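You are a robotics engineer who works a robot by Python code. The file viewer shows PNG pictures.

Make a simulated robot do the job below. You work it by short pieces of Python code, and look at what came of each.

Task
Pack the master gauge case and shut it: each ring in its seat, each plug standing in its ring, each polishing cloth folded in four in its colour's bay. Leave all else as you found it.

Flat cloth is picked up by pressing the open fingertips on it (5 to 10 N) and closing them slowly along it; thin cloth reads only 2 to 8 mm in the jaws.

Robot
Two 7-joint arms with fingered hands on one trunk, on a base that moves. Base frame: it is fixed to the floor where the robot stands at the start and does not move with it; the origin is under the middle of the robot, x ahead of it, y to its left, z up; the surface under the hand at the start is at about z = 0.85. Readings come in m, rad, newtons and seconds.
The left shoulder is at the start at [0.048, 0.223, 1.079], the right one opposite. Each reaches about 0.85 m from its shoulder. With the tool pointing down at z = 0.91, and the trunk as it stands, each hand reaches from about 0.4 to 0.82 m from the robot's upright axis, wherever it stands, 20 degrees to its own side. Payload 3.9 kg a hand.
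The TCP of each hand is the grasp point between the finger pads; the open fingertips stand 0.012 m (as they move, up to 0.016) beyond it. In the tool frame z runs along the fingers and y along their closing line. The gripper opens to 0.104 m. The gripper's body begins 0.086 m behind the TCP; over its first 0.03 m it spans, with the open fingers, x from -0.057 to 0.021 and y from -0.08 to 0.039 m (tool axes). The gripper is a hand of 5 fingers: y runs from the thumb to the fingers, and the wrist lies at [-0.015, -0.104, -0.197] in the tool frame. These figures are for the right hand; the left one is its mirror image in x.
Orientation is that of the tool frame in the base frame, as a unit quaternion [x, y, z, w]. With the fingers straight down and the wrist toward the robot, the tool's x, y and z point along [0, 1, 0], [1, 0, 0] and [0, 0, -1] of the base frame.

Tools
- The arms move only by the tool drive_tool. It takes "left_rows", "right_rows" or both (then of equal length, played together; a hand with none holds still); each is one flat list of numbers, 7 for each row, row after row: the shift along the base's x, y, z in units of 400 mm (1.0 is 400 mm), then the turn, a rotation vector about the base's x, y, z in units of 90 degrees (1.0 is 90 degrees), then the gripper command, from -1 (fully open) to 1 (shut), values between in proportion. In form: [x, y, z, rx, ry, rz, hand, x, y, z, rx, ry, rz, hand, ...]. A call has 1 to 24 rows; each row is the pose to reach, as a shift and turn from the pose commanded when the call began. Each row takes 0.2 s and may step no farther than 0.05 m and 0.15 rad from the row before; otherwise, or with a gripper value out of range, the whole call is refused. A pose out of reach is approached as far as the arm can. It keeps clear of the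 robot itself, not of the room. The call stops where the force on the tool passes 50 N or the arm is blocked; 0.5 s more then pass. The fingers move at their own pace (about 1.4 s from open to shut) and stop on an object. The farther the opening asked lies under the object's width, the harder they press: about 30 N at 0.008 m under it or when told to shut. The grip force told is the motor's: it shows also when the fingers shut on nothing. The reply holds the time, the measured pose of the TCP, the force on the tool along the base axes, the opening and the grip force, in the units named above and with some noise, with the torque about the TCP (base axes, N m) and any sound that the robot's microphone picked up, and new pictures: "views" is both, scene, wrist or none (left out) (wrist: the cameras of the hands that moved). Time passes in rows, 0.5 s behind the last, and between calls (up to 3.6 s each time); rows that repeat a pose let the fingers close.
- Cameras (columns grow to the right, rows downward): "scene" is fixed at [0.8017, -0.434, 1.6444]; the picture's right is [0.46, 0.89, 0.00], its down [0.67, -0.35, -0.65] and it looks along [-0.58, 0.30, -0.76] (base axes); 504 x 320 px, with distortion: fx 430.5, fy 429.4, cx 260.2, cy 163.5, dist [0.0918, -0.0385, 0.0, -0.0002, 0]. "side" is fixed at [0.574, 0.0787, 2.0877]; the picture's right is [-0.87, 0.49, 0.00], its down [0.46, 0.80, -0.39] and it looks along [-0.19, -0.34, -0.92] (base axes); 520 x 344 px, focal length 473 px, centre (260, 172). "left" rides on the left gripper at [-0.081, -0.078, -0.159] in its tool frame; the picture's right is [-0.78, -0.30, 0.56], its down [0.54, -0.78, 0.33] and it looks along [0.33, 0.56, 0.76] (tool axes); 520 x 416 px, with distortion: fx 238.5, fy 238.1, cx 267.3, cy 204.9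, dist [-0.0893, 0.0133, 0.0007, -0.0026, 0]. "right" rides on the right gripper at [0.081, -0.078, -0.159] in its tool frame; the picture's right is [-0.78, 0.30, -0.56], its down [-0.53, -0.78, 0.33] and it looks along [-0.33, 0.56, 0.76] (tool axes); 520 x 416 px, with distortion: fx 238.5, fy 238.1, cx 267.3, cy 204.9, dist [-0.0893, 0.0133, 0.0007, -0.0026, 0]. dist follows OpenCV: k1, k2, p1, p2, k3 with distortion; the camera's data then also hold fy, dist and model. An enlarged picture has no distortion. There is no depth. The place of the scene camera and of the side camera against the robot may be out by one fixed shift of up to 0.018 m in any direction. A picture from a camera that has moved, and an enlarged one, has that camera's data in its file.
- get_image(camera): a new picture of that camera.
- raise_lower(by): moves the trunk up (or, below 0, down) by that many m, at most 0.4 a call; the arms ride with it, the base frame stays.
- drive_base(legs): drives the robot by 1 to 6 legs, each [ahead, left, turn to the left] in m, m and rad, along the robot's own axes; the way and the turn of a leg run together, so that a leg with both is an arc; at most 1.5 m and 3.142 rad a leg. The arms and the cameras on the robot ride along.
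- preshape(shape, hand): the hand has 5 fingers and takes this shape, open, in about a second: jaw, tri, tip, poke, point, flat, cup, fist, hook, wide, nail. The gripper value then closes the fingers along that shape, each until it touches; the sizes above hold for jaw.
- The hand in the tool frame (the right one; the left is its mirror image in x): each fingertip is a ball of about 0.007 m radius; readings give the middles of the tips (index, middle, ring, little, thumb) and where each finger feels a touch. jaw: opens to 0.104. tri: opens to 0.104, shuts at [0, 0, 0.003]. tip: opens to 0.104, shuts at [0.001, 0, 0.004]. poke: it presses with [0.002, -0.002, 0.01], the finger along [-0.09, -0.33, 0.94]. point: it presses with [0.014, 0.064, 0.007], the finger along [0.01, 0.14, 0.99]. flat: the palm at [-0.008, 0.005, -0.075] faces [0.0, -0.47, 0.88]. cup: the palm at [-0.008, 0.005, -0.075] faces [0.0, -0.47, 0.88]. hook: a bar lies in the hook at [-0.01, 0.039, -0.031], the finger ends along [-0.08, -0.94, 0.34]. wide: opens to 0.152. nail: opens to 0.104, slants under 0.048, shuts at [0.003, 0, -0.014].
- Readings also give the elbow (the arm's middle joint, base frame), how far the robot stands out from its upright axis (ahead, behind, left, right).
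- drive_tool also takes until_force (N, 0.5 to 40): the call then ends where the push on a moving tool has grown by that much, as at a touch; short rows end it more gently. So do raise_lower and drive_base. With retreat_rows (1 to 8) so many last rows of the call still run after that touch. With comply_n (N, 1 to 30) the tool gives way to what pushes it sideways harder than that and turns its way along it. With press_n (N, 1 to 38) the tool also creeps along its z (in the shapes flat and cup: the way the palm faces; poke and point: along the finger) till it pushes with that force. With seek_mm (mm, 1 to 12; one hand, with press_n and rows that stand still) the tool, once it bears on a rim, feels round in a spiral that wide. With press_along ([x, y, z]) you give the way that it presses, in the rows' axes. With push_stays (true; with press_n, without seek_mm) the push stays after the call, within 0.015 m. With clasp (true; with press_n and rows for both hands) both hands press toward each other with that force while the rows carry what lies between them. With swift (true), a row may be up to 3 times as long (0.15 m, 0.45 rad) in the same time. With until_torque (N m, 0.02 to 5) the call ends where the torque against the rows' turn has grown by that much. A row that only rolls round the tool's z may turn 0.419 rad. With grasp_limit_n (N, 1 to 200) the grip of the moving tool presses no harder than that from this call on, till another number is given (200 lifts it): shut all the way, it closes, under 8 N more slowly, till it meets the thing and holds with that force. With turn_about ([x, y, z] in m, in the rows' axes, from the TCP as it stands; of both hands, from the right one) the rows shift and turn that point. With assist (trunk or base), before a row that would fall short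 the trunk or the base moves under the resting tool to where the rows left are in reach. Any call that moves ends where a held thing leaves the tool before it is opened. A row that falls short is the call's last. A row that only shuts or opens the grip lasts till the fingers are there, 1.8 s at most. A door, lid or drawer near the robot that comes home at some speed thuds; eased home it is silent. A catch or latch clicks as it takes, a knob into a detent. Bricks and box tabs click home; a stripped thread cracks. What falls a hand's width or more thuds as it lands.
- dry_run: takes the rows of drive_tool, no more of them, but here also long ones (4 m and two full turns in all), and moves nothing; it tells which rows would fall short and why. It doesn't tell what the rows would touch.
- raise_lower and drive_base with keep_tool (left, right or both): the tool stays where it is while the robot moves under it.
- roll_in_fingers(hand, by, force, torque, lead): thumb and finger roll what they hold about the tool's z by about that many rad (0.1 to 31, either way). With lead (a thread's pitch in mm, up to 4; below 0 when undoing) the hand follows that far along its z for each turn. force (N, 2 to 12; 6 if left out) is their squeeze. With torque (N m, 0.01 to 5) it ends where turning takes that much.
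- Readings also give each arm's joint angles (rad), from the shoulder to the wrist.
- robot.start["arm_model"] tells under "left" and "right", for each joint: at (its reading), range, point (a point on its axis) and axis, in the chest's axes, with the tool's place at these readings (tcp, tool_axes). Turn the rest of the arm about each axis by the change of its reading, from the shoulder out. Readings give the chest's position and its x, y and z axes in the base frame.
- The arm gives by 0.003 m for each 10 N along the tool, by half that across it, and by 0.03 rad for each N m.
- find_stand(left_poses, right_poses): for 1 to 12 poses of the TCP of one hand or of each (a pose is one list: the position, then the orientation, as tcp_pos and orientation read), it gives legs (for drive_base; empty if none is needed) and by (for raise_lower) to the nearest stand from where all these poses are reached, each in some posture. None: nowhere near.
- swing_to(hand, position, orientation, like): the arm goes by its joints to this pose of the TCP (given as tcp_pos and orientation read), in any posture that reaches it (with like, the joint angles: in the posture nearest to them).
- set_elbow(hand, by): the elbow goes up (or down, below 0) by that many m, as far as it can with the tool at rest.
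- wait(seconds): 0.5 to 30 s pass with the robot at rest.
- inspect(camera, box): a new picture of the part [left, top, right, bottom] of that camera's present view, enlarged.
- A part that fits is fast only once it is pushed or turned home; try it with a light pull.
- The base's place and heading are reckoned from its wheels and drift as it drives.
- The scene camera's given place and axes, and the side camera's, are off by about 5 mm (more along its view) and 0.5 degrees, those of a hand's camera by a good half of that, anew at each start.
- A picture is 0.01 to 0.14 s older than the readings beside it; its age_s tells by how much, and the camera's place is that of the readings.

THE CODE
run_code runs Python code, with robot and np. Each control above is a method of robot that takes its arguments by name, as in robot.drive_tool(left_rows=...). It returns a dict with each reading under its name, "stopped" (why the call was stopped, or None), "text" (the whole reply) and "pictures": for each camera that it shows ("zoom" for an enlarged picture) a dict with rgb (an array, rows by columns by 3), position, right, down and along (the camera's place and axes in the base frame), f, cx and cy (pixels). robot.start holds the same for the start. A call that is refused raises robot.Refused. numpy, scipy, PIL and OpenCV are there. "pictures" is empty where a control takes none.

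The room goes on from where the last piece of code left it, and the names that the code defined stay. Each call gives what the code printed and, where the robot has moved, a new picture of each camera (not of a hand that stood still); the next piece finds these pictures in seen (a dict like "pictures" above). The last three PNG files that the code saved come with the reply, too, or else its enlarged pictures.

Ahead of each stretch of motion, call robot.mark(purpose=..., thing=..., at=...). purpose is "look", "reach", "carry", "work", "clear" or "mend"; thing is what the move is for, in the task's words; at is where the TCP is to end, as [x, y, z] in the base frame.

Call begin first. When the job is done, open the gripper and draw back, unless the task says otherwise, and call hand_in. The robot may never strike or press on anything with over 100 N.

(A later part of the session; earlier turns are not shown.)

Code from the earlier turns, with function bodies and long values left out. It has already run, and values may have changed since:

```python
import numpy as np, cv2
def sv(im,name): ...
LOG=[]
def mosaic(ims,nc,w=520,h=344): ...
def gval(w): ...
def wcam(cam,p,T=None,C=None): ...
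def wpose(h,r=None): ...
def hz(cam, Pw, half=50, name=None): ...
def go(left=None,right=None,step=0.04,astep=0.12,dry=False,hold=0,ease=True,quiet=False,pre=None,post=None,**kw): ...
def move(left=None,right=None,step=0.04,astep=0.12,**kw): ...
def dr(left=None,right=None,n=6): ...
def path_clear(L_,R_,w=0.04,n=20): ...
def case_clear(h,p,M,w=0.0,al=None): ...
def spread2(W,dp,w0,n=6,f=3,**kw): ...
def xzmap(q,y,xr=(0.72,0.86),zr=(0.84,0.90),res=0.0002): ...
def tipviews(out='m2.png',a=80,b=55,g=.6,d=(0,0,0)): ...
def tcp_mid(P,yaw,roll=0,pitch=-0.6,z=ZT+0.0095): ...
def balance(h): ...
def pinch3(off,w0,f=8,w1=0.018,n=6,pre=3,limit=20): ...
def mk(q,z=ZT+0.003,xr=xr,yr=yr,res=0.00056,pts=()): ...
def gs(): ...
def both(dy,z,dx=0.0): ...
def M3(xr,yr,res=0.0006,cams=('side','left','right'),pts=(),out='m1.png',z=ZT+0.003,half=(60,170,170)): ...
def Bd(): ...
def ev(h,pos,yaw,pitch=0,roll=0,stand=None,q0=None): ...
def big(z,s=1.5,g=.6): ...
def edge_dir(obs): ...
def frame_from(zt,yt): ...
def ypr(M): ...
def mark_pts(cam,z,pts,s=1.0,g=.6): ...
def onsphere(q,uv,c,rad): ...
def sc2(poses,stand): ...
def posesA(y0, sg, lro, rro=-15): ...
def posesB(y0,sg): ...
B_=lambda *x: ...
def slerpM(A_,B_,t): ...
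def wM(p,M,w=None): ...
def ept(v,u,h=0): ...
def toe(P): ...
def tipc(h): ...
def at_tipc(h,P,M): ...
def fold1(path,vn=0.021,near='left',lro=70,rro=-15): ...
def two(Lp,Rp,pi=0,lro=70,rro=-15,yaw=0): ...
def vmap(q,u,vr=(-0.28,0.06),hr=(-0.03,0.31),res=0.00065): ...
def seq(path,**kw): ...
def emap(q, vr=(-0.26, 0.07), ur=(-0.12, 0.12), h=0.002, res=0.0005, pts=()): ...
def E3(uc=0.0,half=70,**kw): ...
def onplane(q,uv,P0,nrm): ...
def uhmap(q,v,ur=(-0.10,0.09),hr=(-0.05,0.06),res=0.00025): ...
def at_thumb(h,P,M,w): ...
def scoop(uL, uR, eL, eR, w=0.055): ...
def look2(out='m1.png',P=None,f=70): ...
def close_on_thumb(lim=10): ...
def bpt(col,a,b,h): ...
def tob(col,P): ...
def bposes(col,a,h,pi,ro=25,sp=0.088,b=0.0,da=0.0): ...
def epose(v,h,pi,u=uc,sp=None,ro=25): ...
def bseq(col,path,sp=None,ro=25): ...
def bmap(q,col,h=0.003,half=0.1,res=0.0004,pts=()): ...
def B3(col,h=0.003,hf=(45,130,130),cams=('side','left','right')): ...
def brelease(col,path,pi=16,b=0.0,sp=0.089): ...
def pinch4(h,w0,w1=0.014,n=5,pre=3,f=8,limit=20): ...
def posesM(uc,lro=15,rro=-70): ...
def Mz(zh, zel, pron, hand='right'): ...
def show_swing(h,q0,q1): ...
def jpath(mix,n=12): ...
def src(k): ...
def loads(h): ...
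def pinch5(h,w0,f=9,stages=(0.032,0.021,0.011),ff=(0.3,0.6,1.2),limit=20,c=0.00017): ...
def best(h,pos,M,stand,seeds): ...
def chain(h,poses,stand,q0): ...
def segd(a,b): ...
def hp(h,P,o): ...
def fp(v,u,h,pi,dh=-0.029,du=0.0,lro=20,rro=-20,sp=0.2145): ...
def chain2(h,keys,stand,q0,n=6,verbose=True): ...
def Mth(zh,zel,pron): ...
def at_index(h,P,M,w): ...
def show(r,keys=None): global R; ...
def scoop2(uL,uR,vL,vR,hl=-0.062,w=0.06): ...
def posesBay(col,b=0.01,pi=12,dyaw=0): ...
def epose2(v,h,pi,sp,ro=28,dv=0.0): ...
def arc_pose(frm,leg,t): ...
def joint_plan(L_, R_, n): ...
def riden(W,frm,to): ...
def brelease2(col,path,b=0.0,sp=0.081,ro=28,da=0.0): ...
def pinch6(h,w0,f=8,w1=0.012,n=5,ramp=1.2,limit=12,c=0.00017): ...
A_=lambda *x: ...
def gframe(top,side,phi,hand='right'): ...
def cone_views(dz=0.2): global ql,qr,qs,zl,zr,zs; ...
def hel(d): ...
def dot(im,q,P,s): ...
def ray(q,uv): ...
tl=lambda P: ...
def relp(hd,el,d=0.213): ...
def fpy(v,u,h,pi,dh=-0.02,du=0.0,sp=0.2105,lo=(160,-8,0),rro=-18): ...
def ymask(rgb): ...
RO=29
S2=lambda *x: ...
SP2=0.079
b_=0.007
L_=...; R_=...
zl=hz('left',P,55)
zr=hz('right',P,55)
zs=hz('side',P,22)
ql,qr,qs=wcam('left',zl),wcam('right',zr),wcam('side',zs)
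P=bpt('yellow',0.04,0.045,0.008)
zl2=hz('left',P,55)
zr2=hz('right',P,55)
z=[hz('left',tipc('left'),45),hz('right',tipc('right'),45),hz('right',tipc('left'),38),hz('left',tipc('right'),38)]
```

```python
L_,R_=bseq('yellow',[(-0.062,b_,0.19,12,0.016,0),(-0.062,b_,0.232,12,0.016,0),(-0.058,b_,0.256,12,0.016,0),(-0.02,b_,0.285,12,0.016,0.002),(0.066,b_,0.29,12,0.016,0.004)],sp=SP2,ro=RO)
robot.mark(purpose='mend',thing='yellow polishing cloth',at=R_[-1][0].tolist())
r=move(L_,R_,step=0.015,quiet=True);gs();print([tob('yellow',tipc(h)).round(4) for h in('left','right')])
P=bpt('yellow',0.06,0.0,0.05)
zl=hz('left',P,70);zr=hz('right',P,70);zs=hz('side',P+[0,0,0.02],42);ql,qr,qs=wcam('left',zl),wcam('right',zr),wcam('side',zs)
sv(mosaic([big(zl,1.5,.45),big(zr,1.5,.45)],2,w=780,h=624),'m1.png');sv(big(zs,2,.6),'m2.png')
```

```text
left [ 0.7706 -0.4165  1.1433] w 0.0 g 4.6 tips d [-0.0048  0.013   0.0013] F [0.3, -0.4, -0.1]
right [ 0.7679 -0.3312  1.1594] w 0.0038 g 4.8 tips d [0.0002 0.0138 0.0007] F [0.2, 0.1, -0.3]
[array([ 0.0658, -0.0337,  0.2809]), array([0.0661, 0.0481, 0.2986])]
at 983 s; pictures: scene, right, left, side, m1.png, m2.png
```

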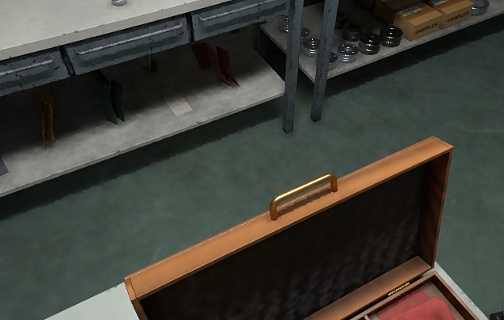

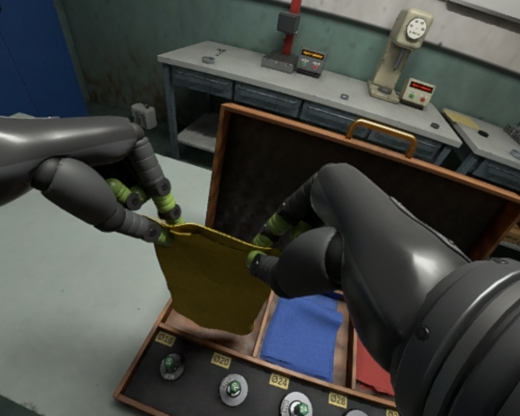

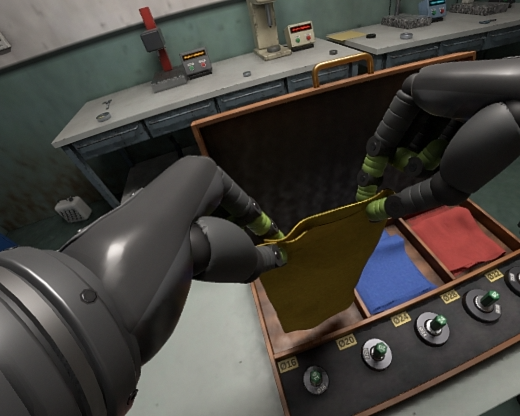

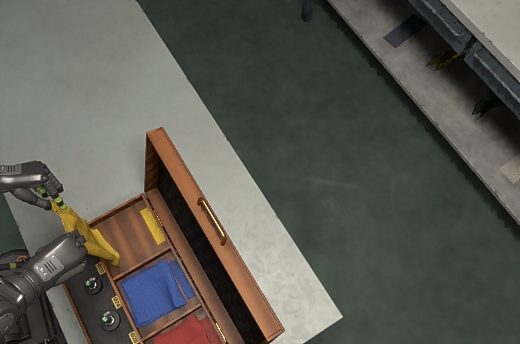

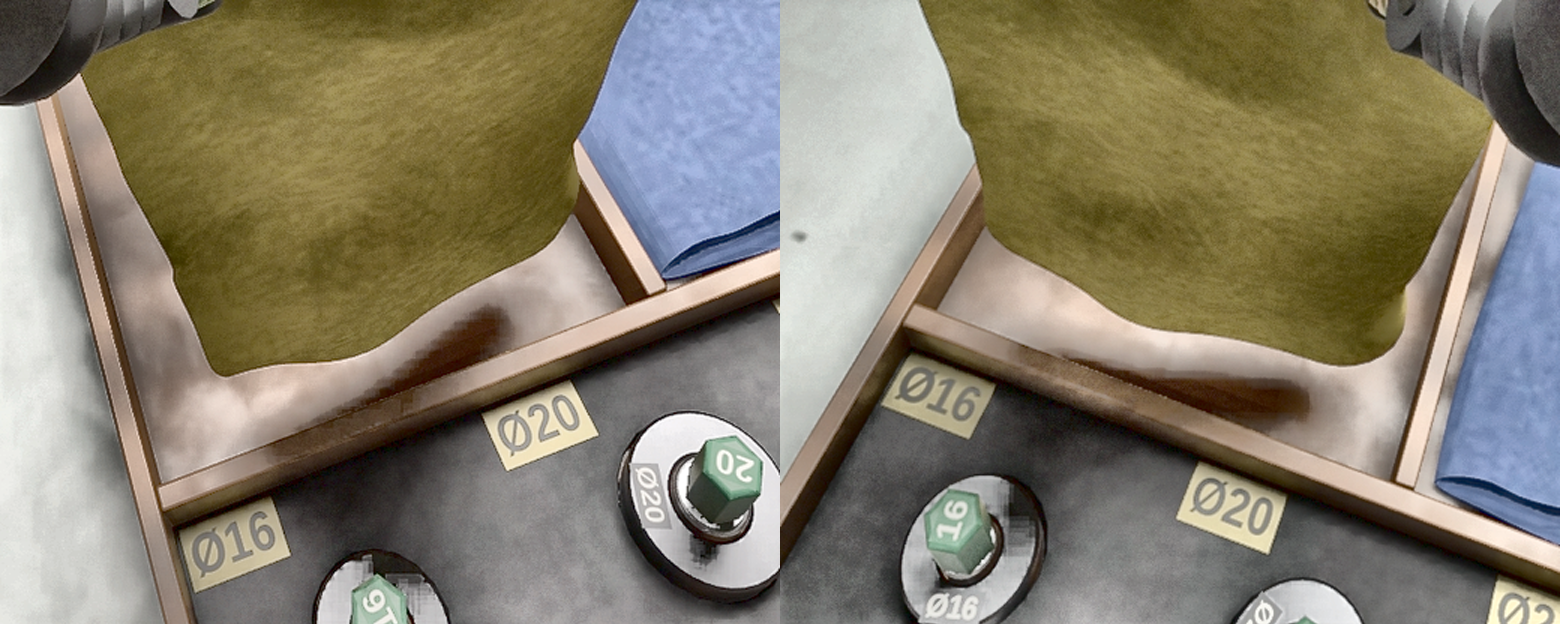

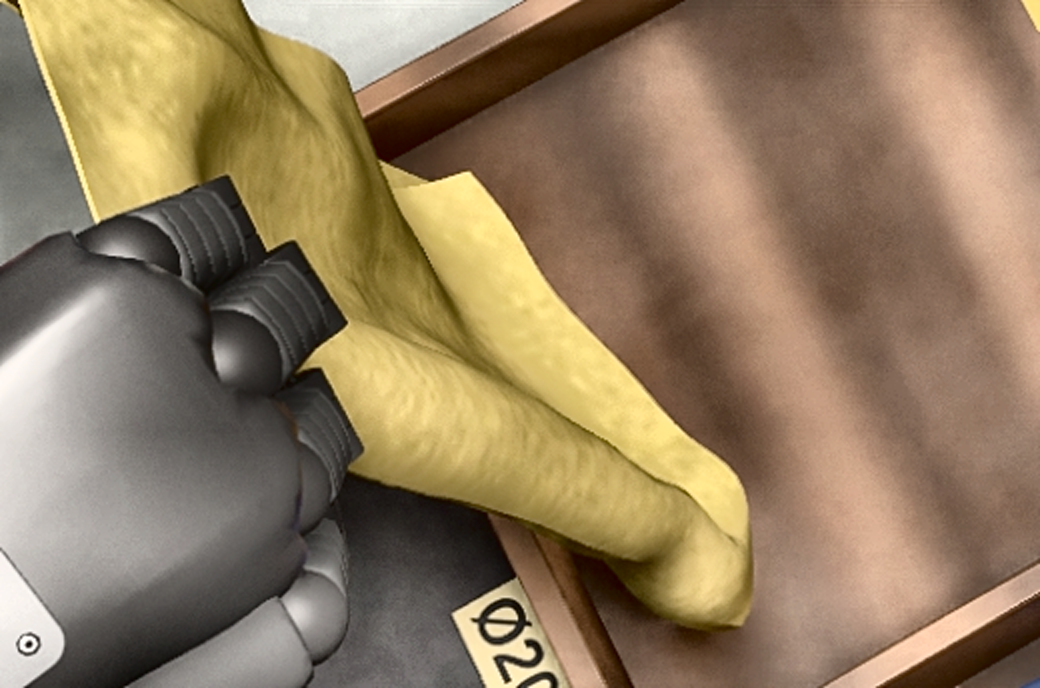

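```python
b_=0.002
L_,R_=bseq('yellow',[(0.10,0.004,0.288,12,0.016,0.005),(0.115,b_,0.277,12,0.016,0.006),(0.115,b_,0.265,12,0.016,0.006)],sp=SP2,ro=RO)
robot.mark(purpose='mend',thing='yellow polishing cloth',at=R_[-1][0].tolist())
r=move(L_,R_,step=0.008,quiet=True);gs();print([tob('yellow',tipc(h)).round(4) for h in('left','right')])
P=bpt('yellow',0.10,0.0,0.03)
zl=hz('left',P,70);zr=hz('right',P,70);zs=hz('side',P+[0,0,0.02],42);ql,qr,qs=wcam('left',zl),wcam('right',zr),wcam('side',zs)
sv(mosaic([big(zl,1.5,.45),big(zr,1.5,.45)],2,w=780,h=624),'m1.png');sv(big(zs,2,.6),'m2.png')
```

```text
left [ 0.8157 -0.4195  1.1207] w 0.0 g 4.8 tips d [-0.0048  0.013   0.0013] F [0.2, -0.9, -0.6]
right [ 0.8227 -0.3366  1.1327] w 0.0038 g 5.1 tips d [0.0002 0.0138 0.0007] F [0.4, 0.1, -0.3]
[array([ 0.1107, -0.0379,  0.2584]), array([0.1208, 0.0412, 0.2719])]
at 986 s; pictures: scene, right, left, side, m1.png, m2.png
```

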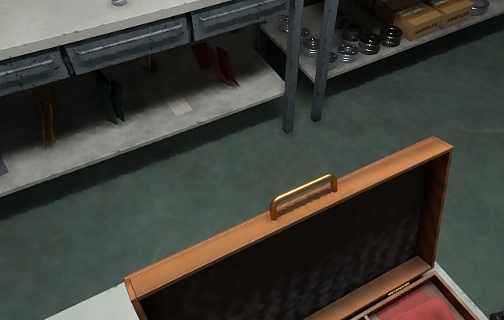

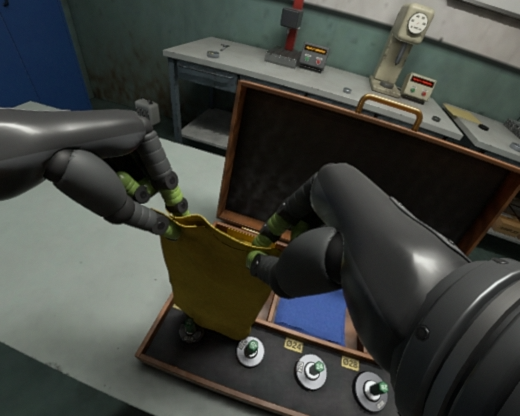

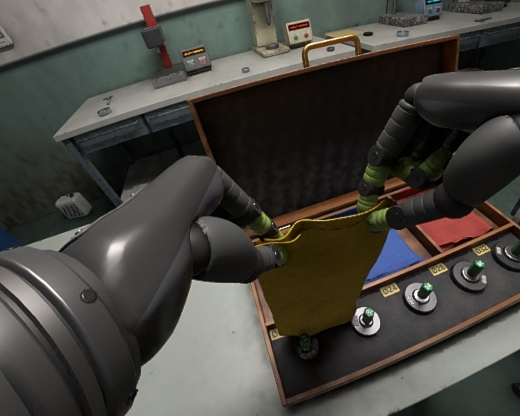

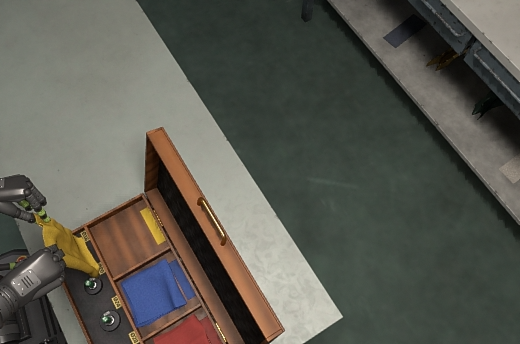

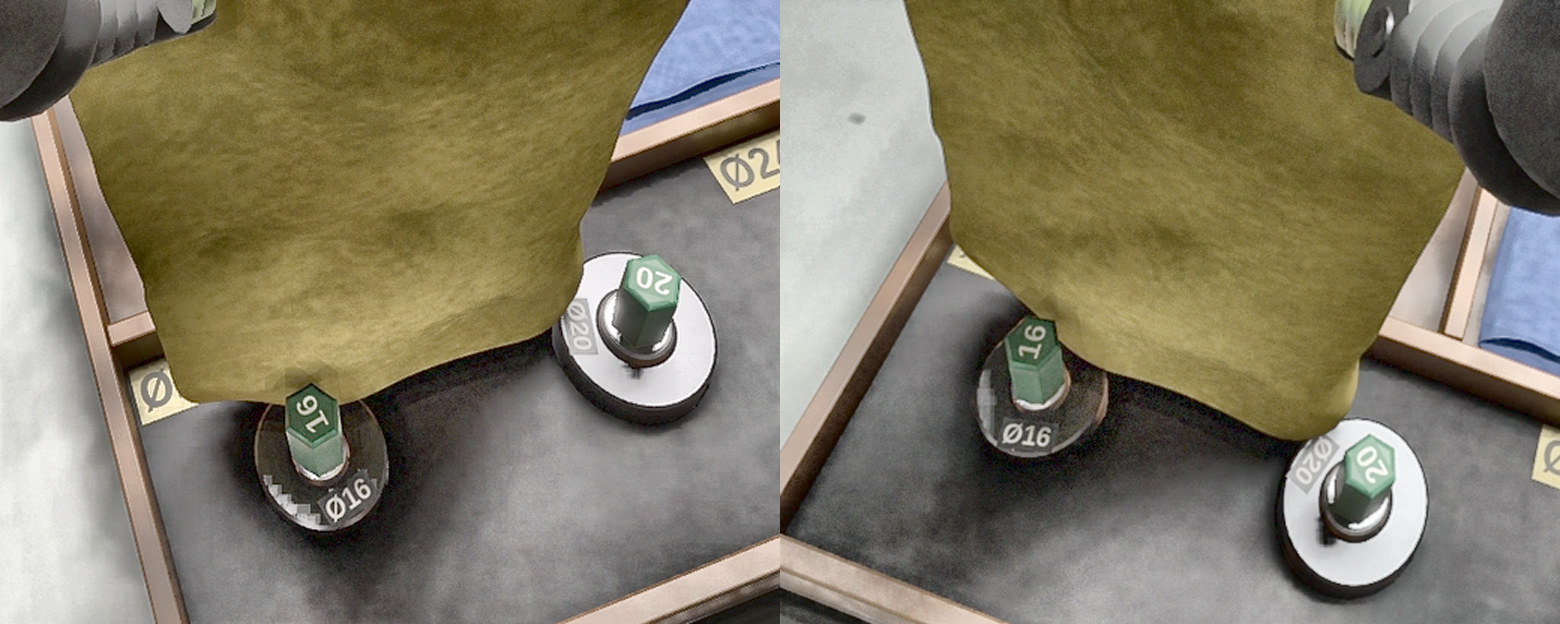

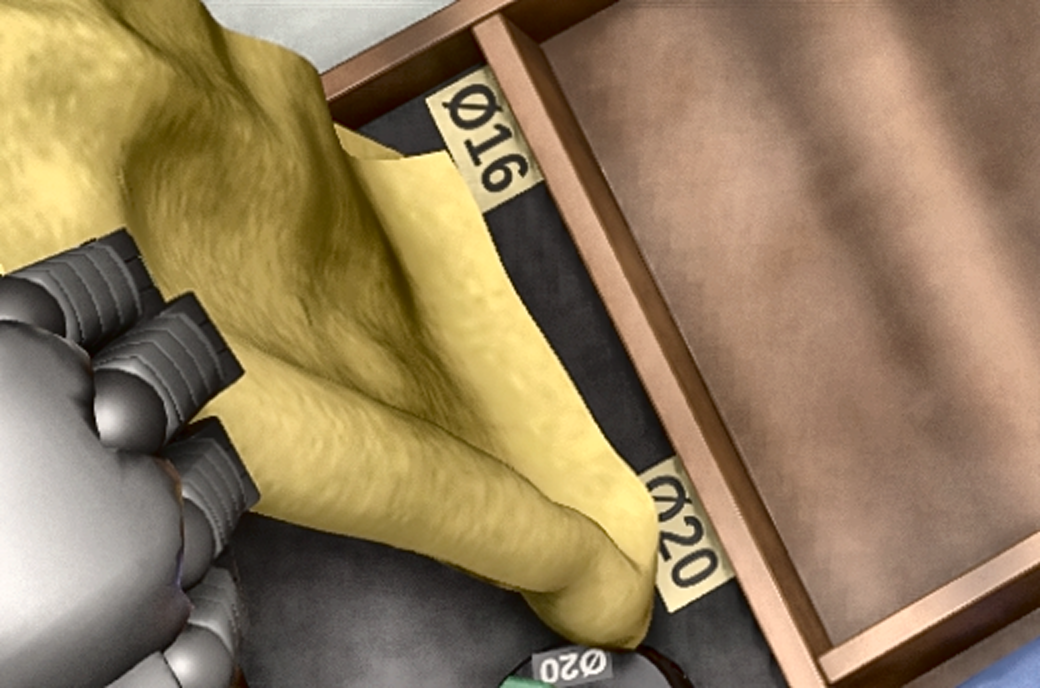

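```python
L_,R_=bseq('yellow',[(0.10,b_,0.260,12,0.016,0.006),(0.075,b_,0.254,12,0.016,0.005),(0.05,b_,0.243,12,0.016,0.004),(0.025,b_,0.224,12,0.016,0.003),(0.0,b_,0.198,12,0.016,0.001),(-0.058,b_,0.129,12,0.015,-0.002)],sp=SP2,ro=RO)
robot.mark(purpose='work',thing='yellow polishing cloth',at=R_[-1][0].tolist())
r=move(L_,R_,step=0.012,quiet=True);gs();print([tob('yellow',tipc(h)).round(4) for h in('left','right')])
Q=B3('yellow',hf=(45,170,170))
```

```text
left [ 0.6485 -0.4216  0.9829] w 0.0 g 4.6 tips d [-0.0048  0.013   0.0013] F [0.2, -0.2, -0.5]
right [ 0.6414 -0.3411  0.9975] w 0.0038 g 5.4 tips d [0.0002 0.0138 0.0007] F [0.5, -1.0, 0.5]
[array([-0.0565, -0.0356,  0.1205]), array([-0.0605,  0.0414,  0.1367])]
at 991 s; pictures: scene, right, left, side, m1.png, m2.png
```

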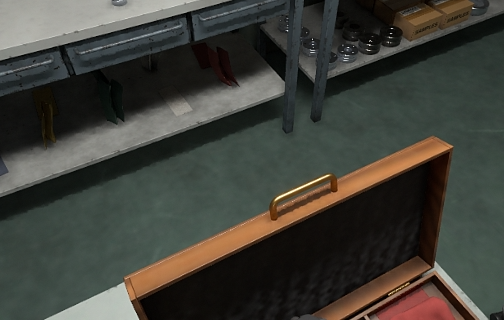

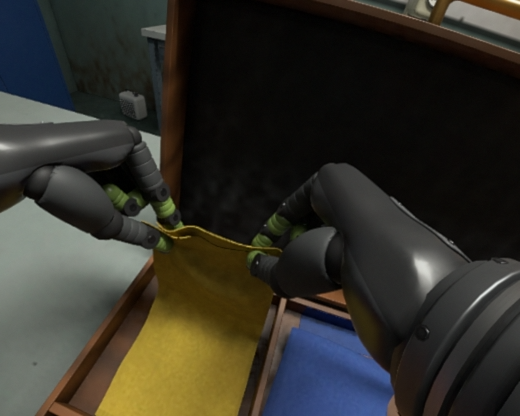

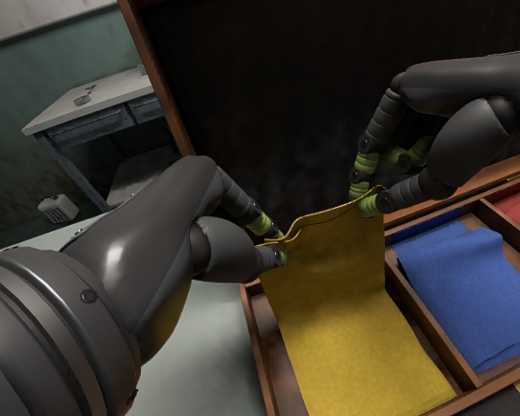

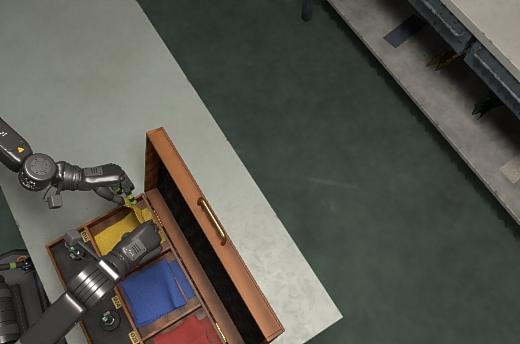

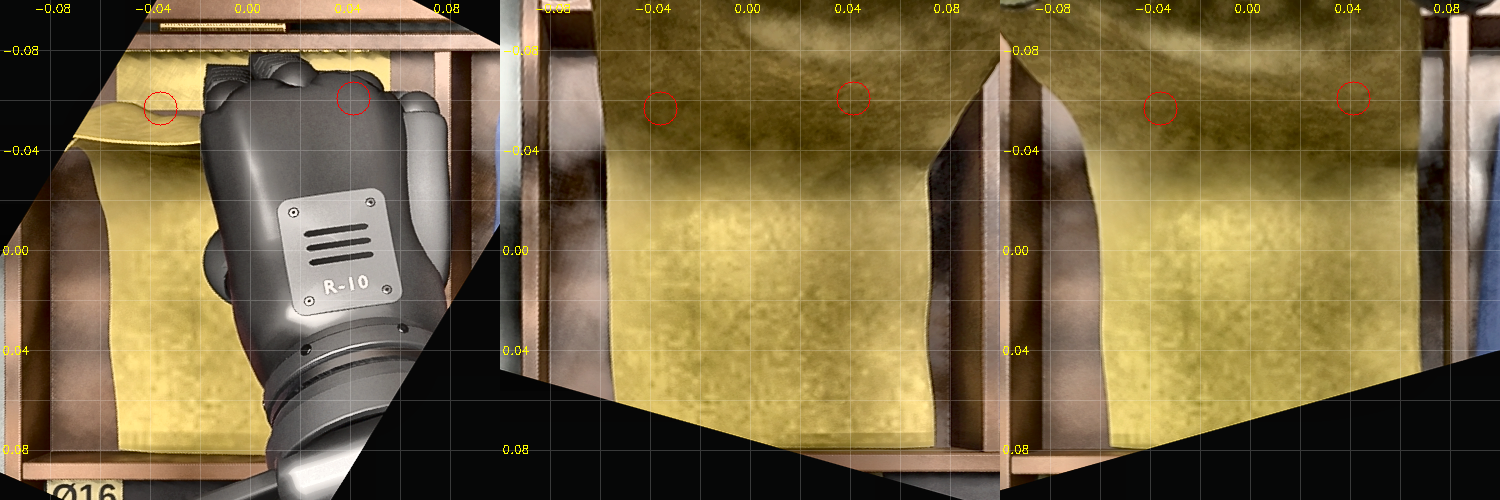

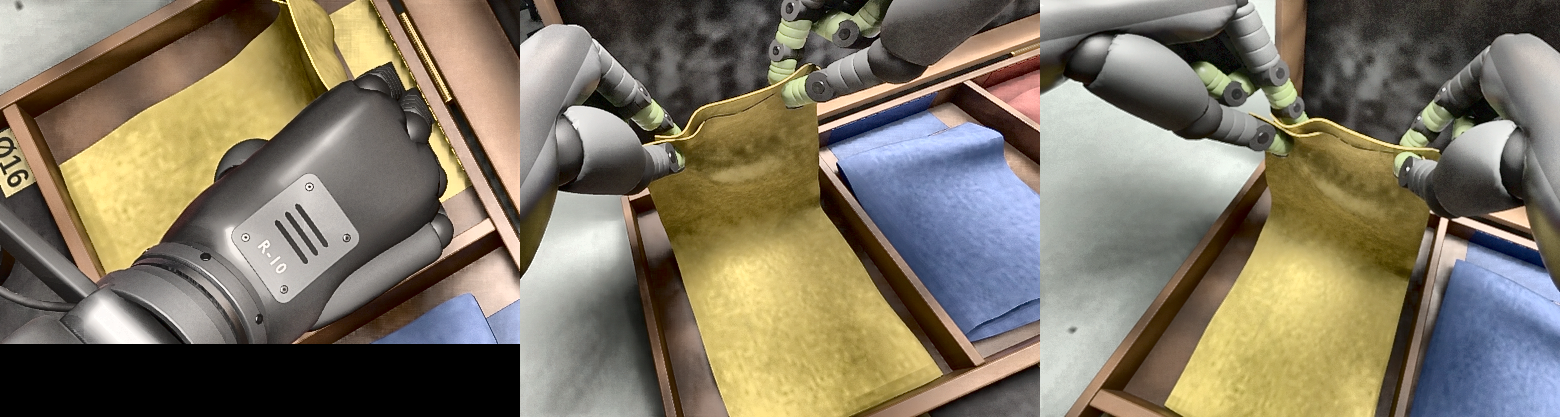

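```python
L_,R_=bseq('yellow',[(-0.063,0.0,0.178,12,0.015,-0.001)],sp=SP2,ro=RO)
robot.mark(purpose='work',thing='yellow polishing cloth',at=R_[-1][0].tolist())
r=move(L_,R_,step=0.01,quiet=True);gs();print([tob('yellow',tipc(h)).round(4) for h in('left','right')])
Q=B3('yellow',hf=(45,170,170))
```

```text
left [ 0.6431 -0.4264  1.0327] w 0.0 g 4.6 tips d [-0.0048  0.013   0.0013] F [-0.1, 0.1, 1.3]
right [ 0.6378 -0.3423  1.045 ] w 0.0038 g 5.4 tips d [0.0002 0.0138 0.0007] F [0.3, 0.0, 0.0]
[array([-0.062 , -0.0403,  0.1703]), array([-0.0642,  0.0403,  0.1842])]
at 993 s; pictures: scene, right, left, side, m1.png, m2.png
```

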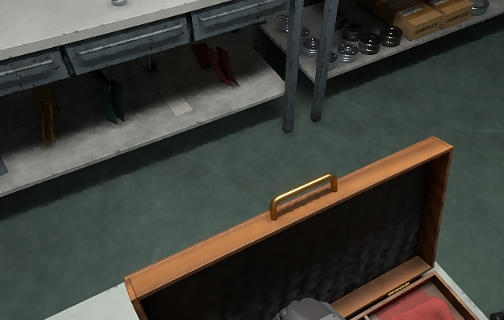

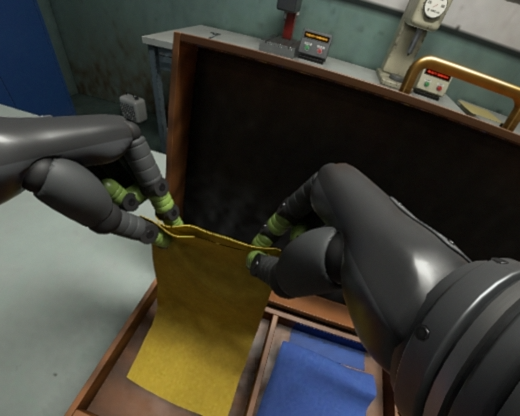

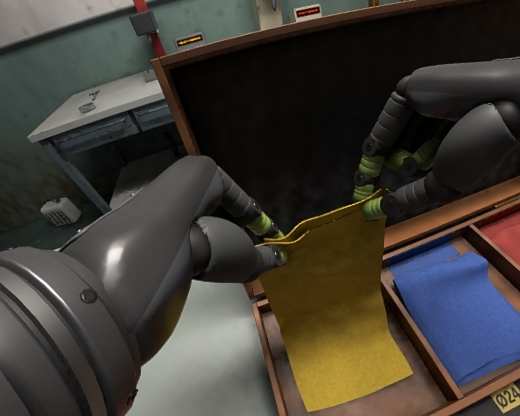

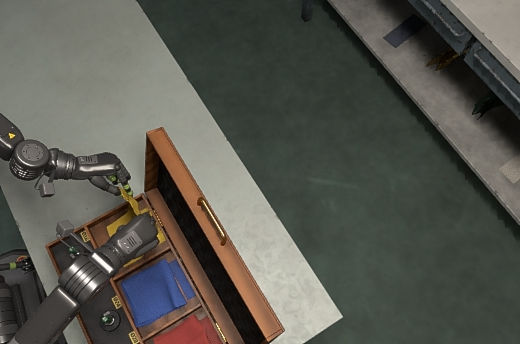

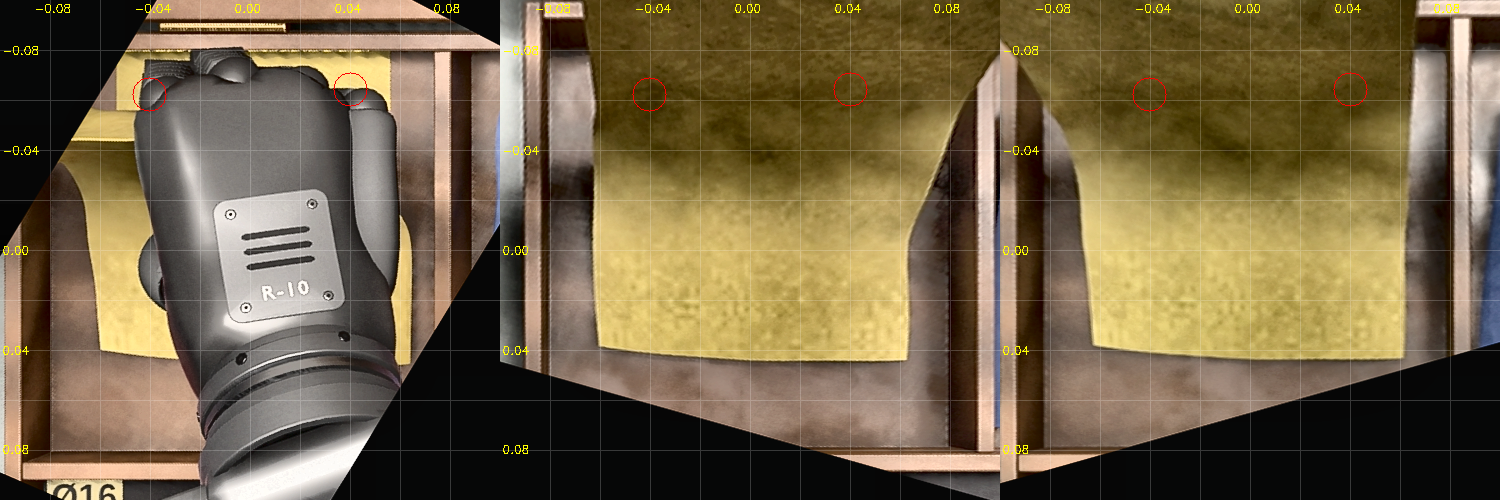

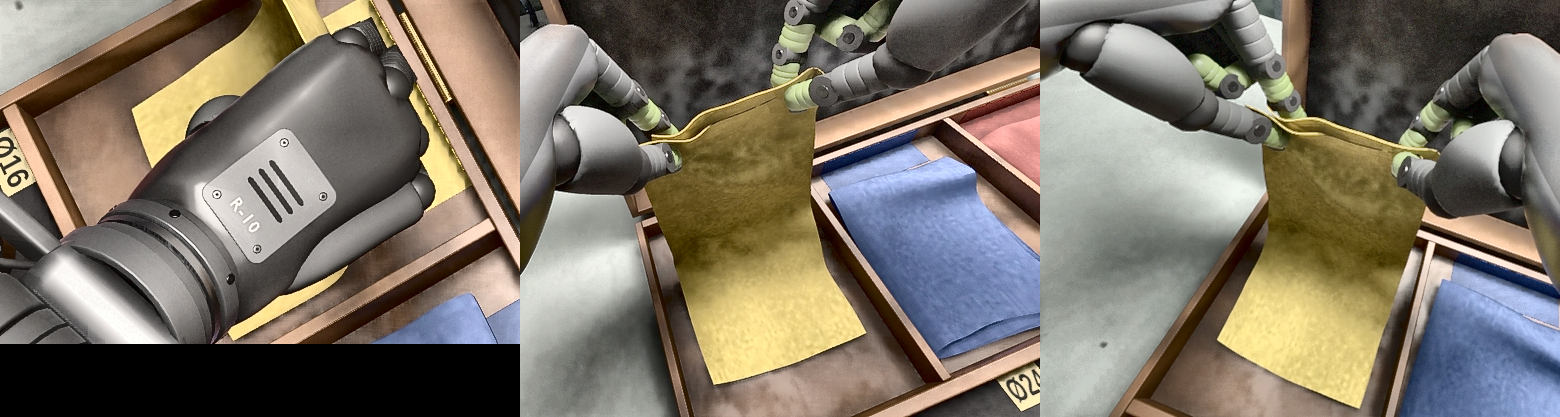

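```python
L_,R_=bseq('yellow',[(-0.058,0.003,0.15,12,0.015,0),(-0.052,0.004,0.122,12,0.014,0.001),(-0.036,0.005,0.105,12,0.012,0.004),(-0.004,0.006,0.079,11,0.007,0.008),(0.022,0.006,0.051,10,0.002,0.011),(0.031,0.006,0.034,10,0,0.012)],sp=SP2-0.001,ro=RO)
o=bposes('yellow',0.031,0.034,10,ro=RO,sp=SP2,b=0.006,da=0.012);print([case_clear(k,*o[k],0.012) for k in o],path_clear(L_,R_,0.0))
robot.mark(purpose='work',thing='yellow polishing cloth',at=R_[-1][0].tolist())
r=move(L_,R_,step=0.012,quiet=True);gs();print([tob('yellow',tipc(h)).round(4) for h in('left','right')],[case_clear(h,*wpose(h),0.014) for h in('left','right')])
Q=B3('yellow',hf=(45,150,150))
```

```text
[(np.float64(0.019), np.float64(0.027), np.float64(0.085)), (np.float64(0.013), np.float64(0.014), np.float64(0.097))] 0.03633241236948216
left [ 0.7304 -0.4178  0.8966] w 0.0 g 5.5 tips d [-0.0048  0.013   0.0013] F [0.4, 0.1, 0.1]
right [ 0.7407 -0.336   0.8965] w 0.0038 g 4.9 tips d [0.0002 0.0138 0.0007] F [0.0, -0.7, -0.2]
[array([ 0.0256, -0.0339,  0.0342]), array([0.0389, 0.0439, 0.0357])] [(np.float64(0.02), np.float64(0.028), np.float64(0.085)), (np.float64(0.013), np.float64(0.014), np.float64(0.098))]
at 998 s; pictures: scene, right, left, side, m1.png, m2.png
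```

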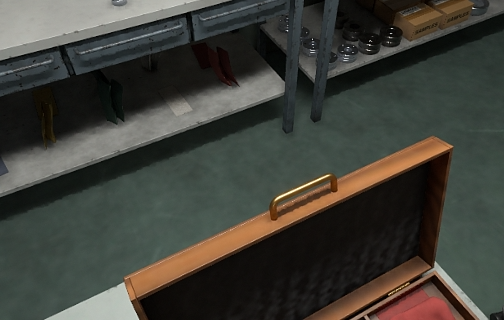

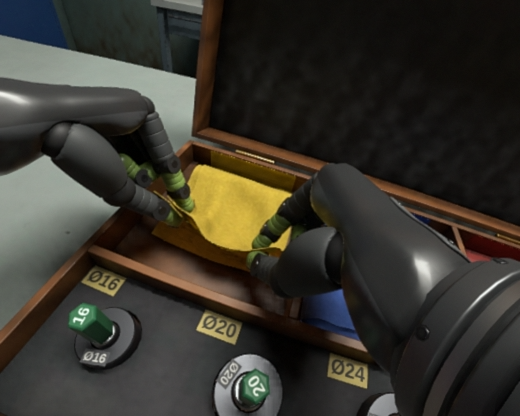

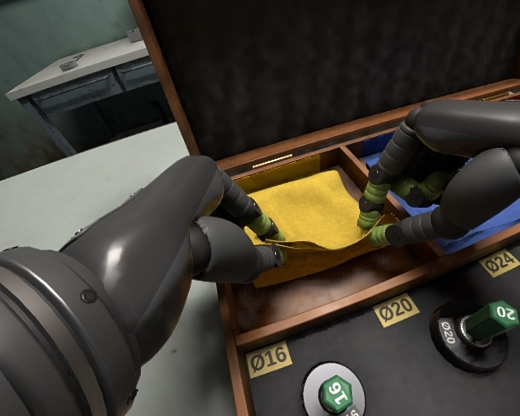

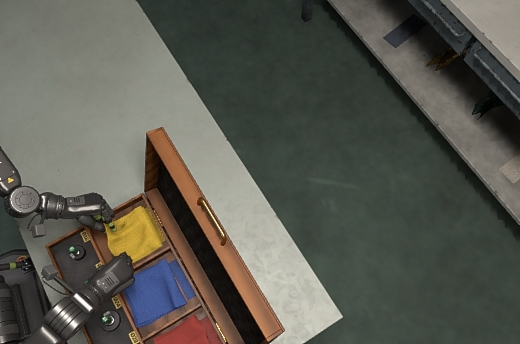

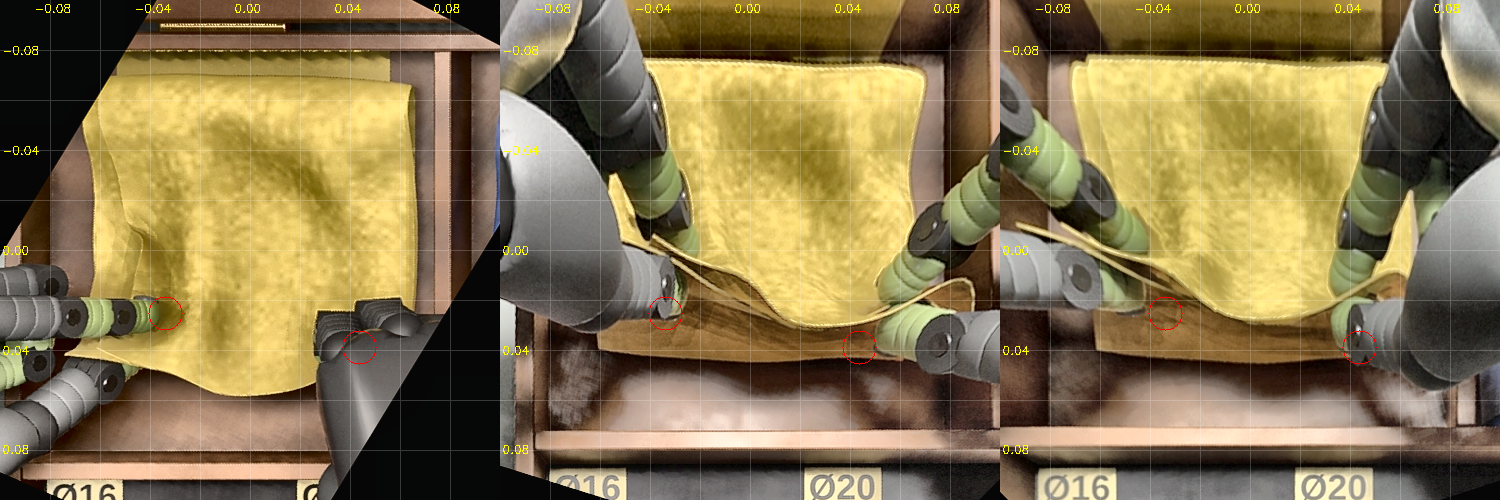

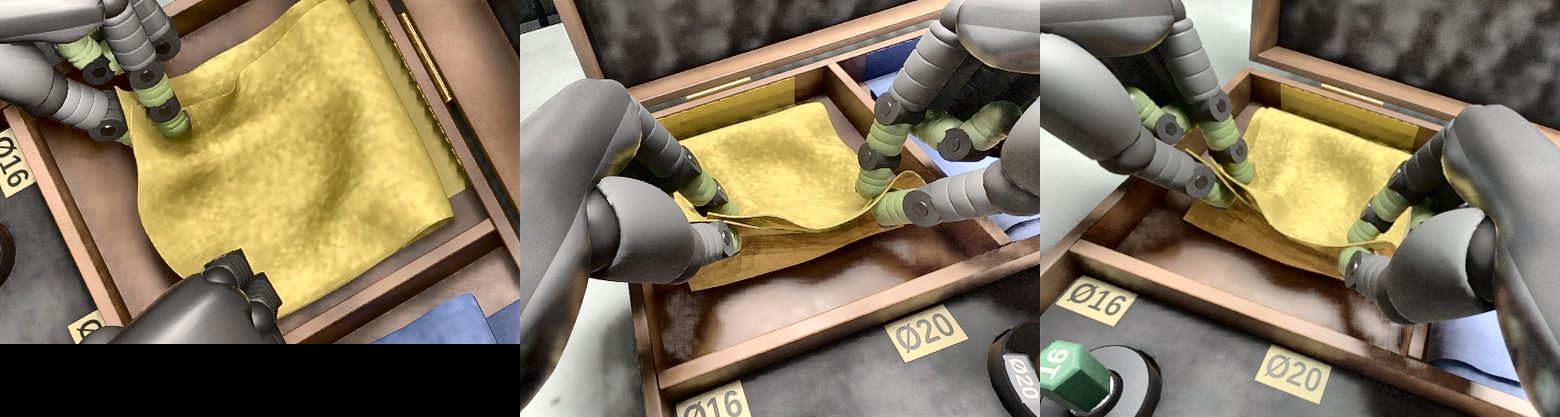

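```python
La,Ra=bseq('yellow',[(0.023,0.006,0.029,10,0,0.011)],sp=SP2-0.001,ro=RO)
L_,R_=brelease2('yellow',[(0.025,0.029,0.002,10,0),(0.031,0.030,0.012,9,0),(0.045,0.040,0.016,7,0),(0.064,0.070,0.022,6,0.01),(0.085,0.15,0.04,8,0.07)],b=0.005,sp=0.081,ro=RO,da=0.009)
print(dr(La+L_,Ra+R_,n=16))
robot.mark(purpose='work',thing='yellow polishing cloth',at=Ra[-1][0].tolist())
r=go(La,Ra,step=0.005,quiet=True)
robot.mark(purpose='clear',thing='yellow polishing cloth',at=R_[-1][0].tolist())
r=go(L_[:3],R_[:3],step=0.005,quiet=True,ease=False,pre={'left':gval(0.004),'right':gval(0.004)})
r=go(L_[3:],R_[3:],step=0.02,quiet=True);gs()
Q=B3('yellow',hf=(45,110,110))
```

```text
0.025 0.029 [0.015 0.017 0.082]
0.031 0.03 [0.011 0.014 0.085]
0.045 0.04 [0.012 0.011 0.098]
0.064 0.07 [0.035 0.018 0.122]
0.085 0.15 [0.113 0.082 0.158]
every row is in reach
left [ 0.7856 -0.4523  1.0117] w 0.038 g 0.1 tips d [-0.0003  0.0548  0.001 ] F [0.5, -0.3, -0.5]
right [ 0.7913 -0.298   1.0125] w 0.0385 g 0.0 tips d [-0.0003  0.0553  0.0014] F [-0.8, -0.2, 0.8]
at 1004 s; pictures: scene, right, left, side, m1.png, m2.png
```

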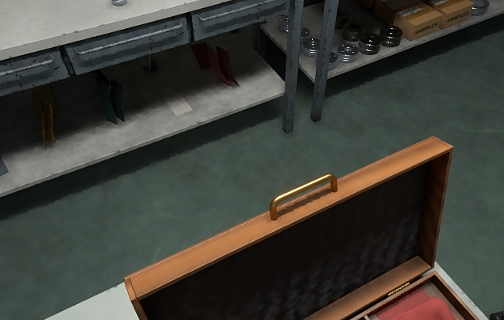

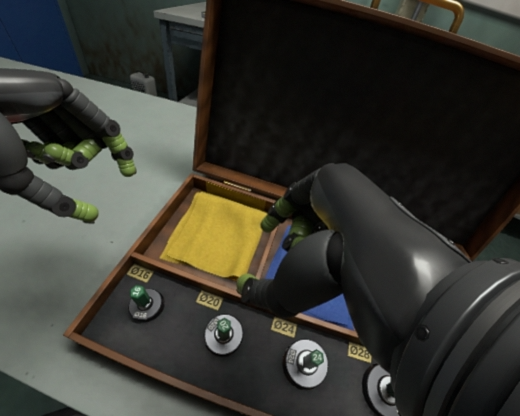

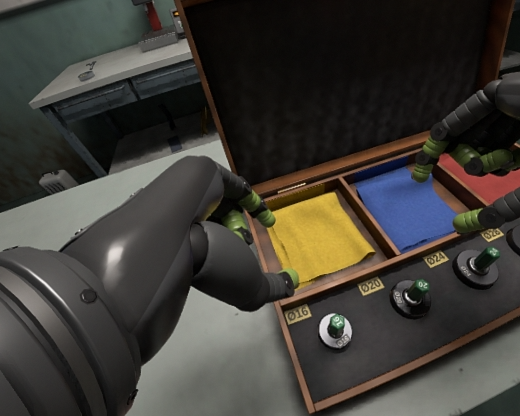

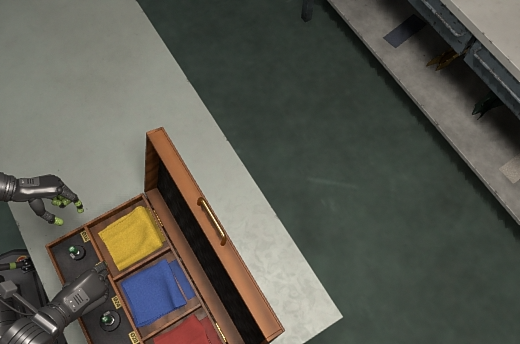

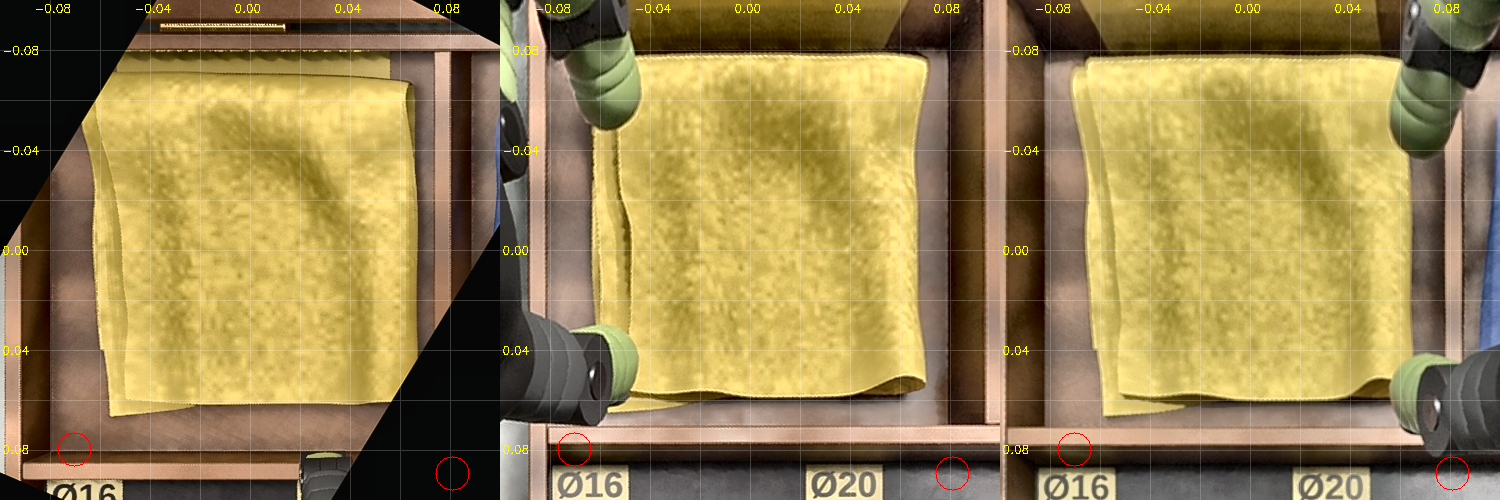

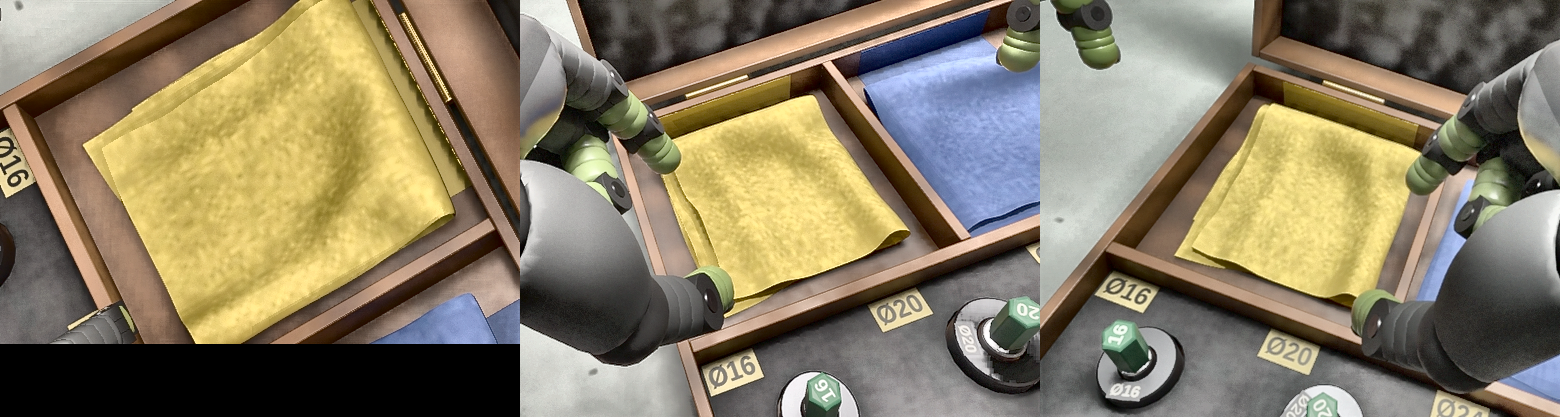

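```python
zs=hz('side',bpt('blue',0.05,0,0),105);sv(big(zs,2.4,.7),'m1.png')
Hd=np.array([0.52,-0.215,1.165])
z1=hz('side',Hd,42);z2=hz('scene',Hd,60);z3=hz('right',Hd,80)
qh1,qh2,qh3=wcam('side',z1),wcam('scene',z2),wcam('right',z3)
sv(mosaic([big(z1,1.5,.7),big(z2,1.5,.7)],2,w=780,h=520),'m2.png');sv(big(z3,1.5,.6),'m3.png')
print(z1['rgb'].shape,z2['rgb'].shape,z3['rgb'].shape)
```

```text
(344, 520, 3) (319, 504, 3) (417, 520, 3)
at 1004 s; pictures: m1.png, m2.png, m3.png
```

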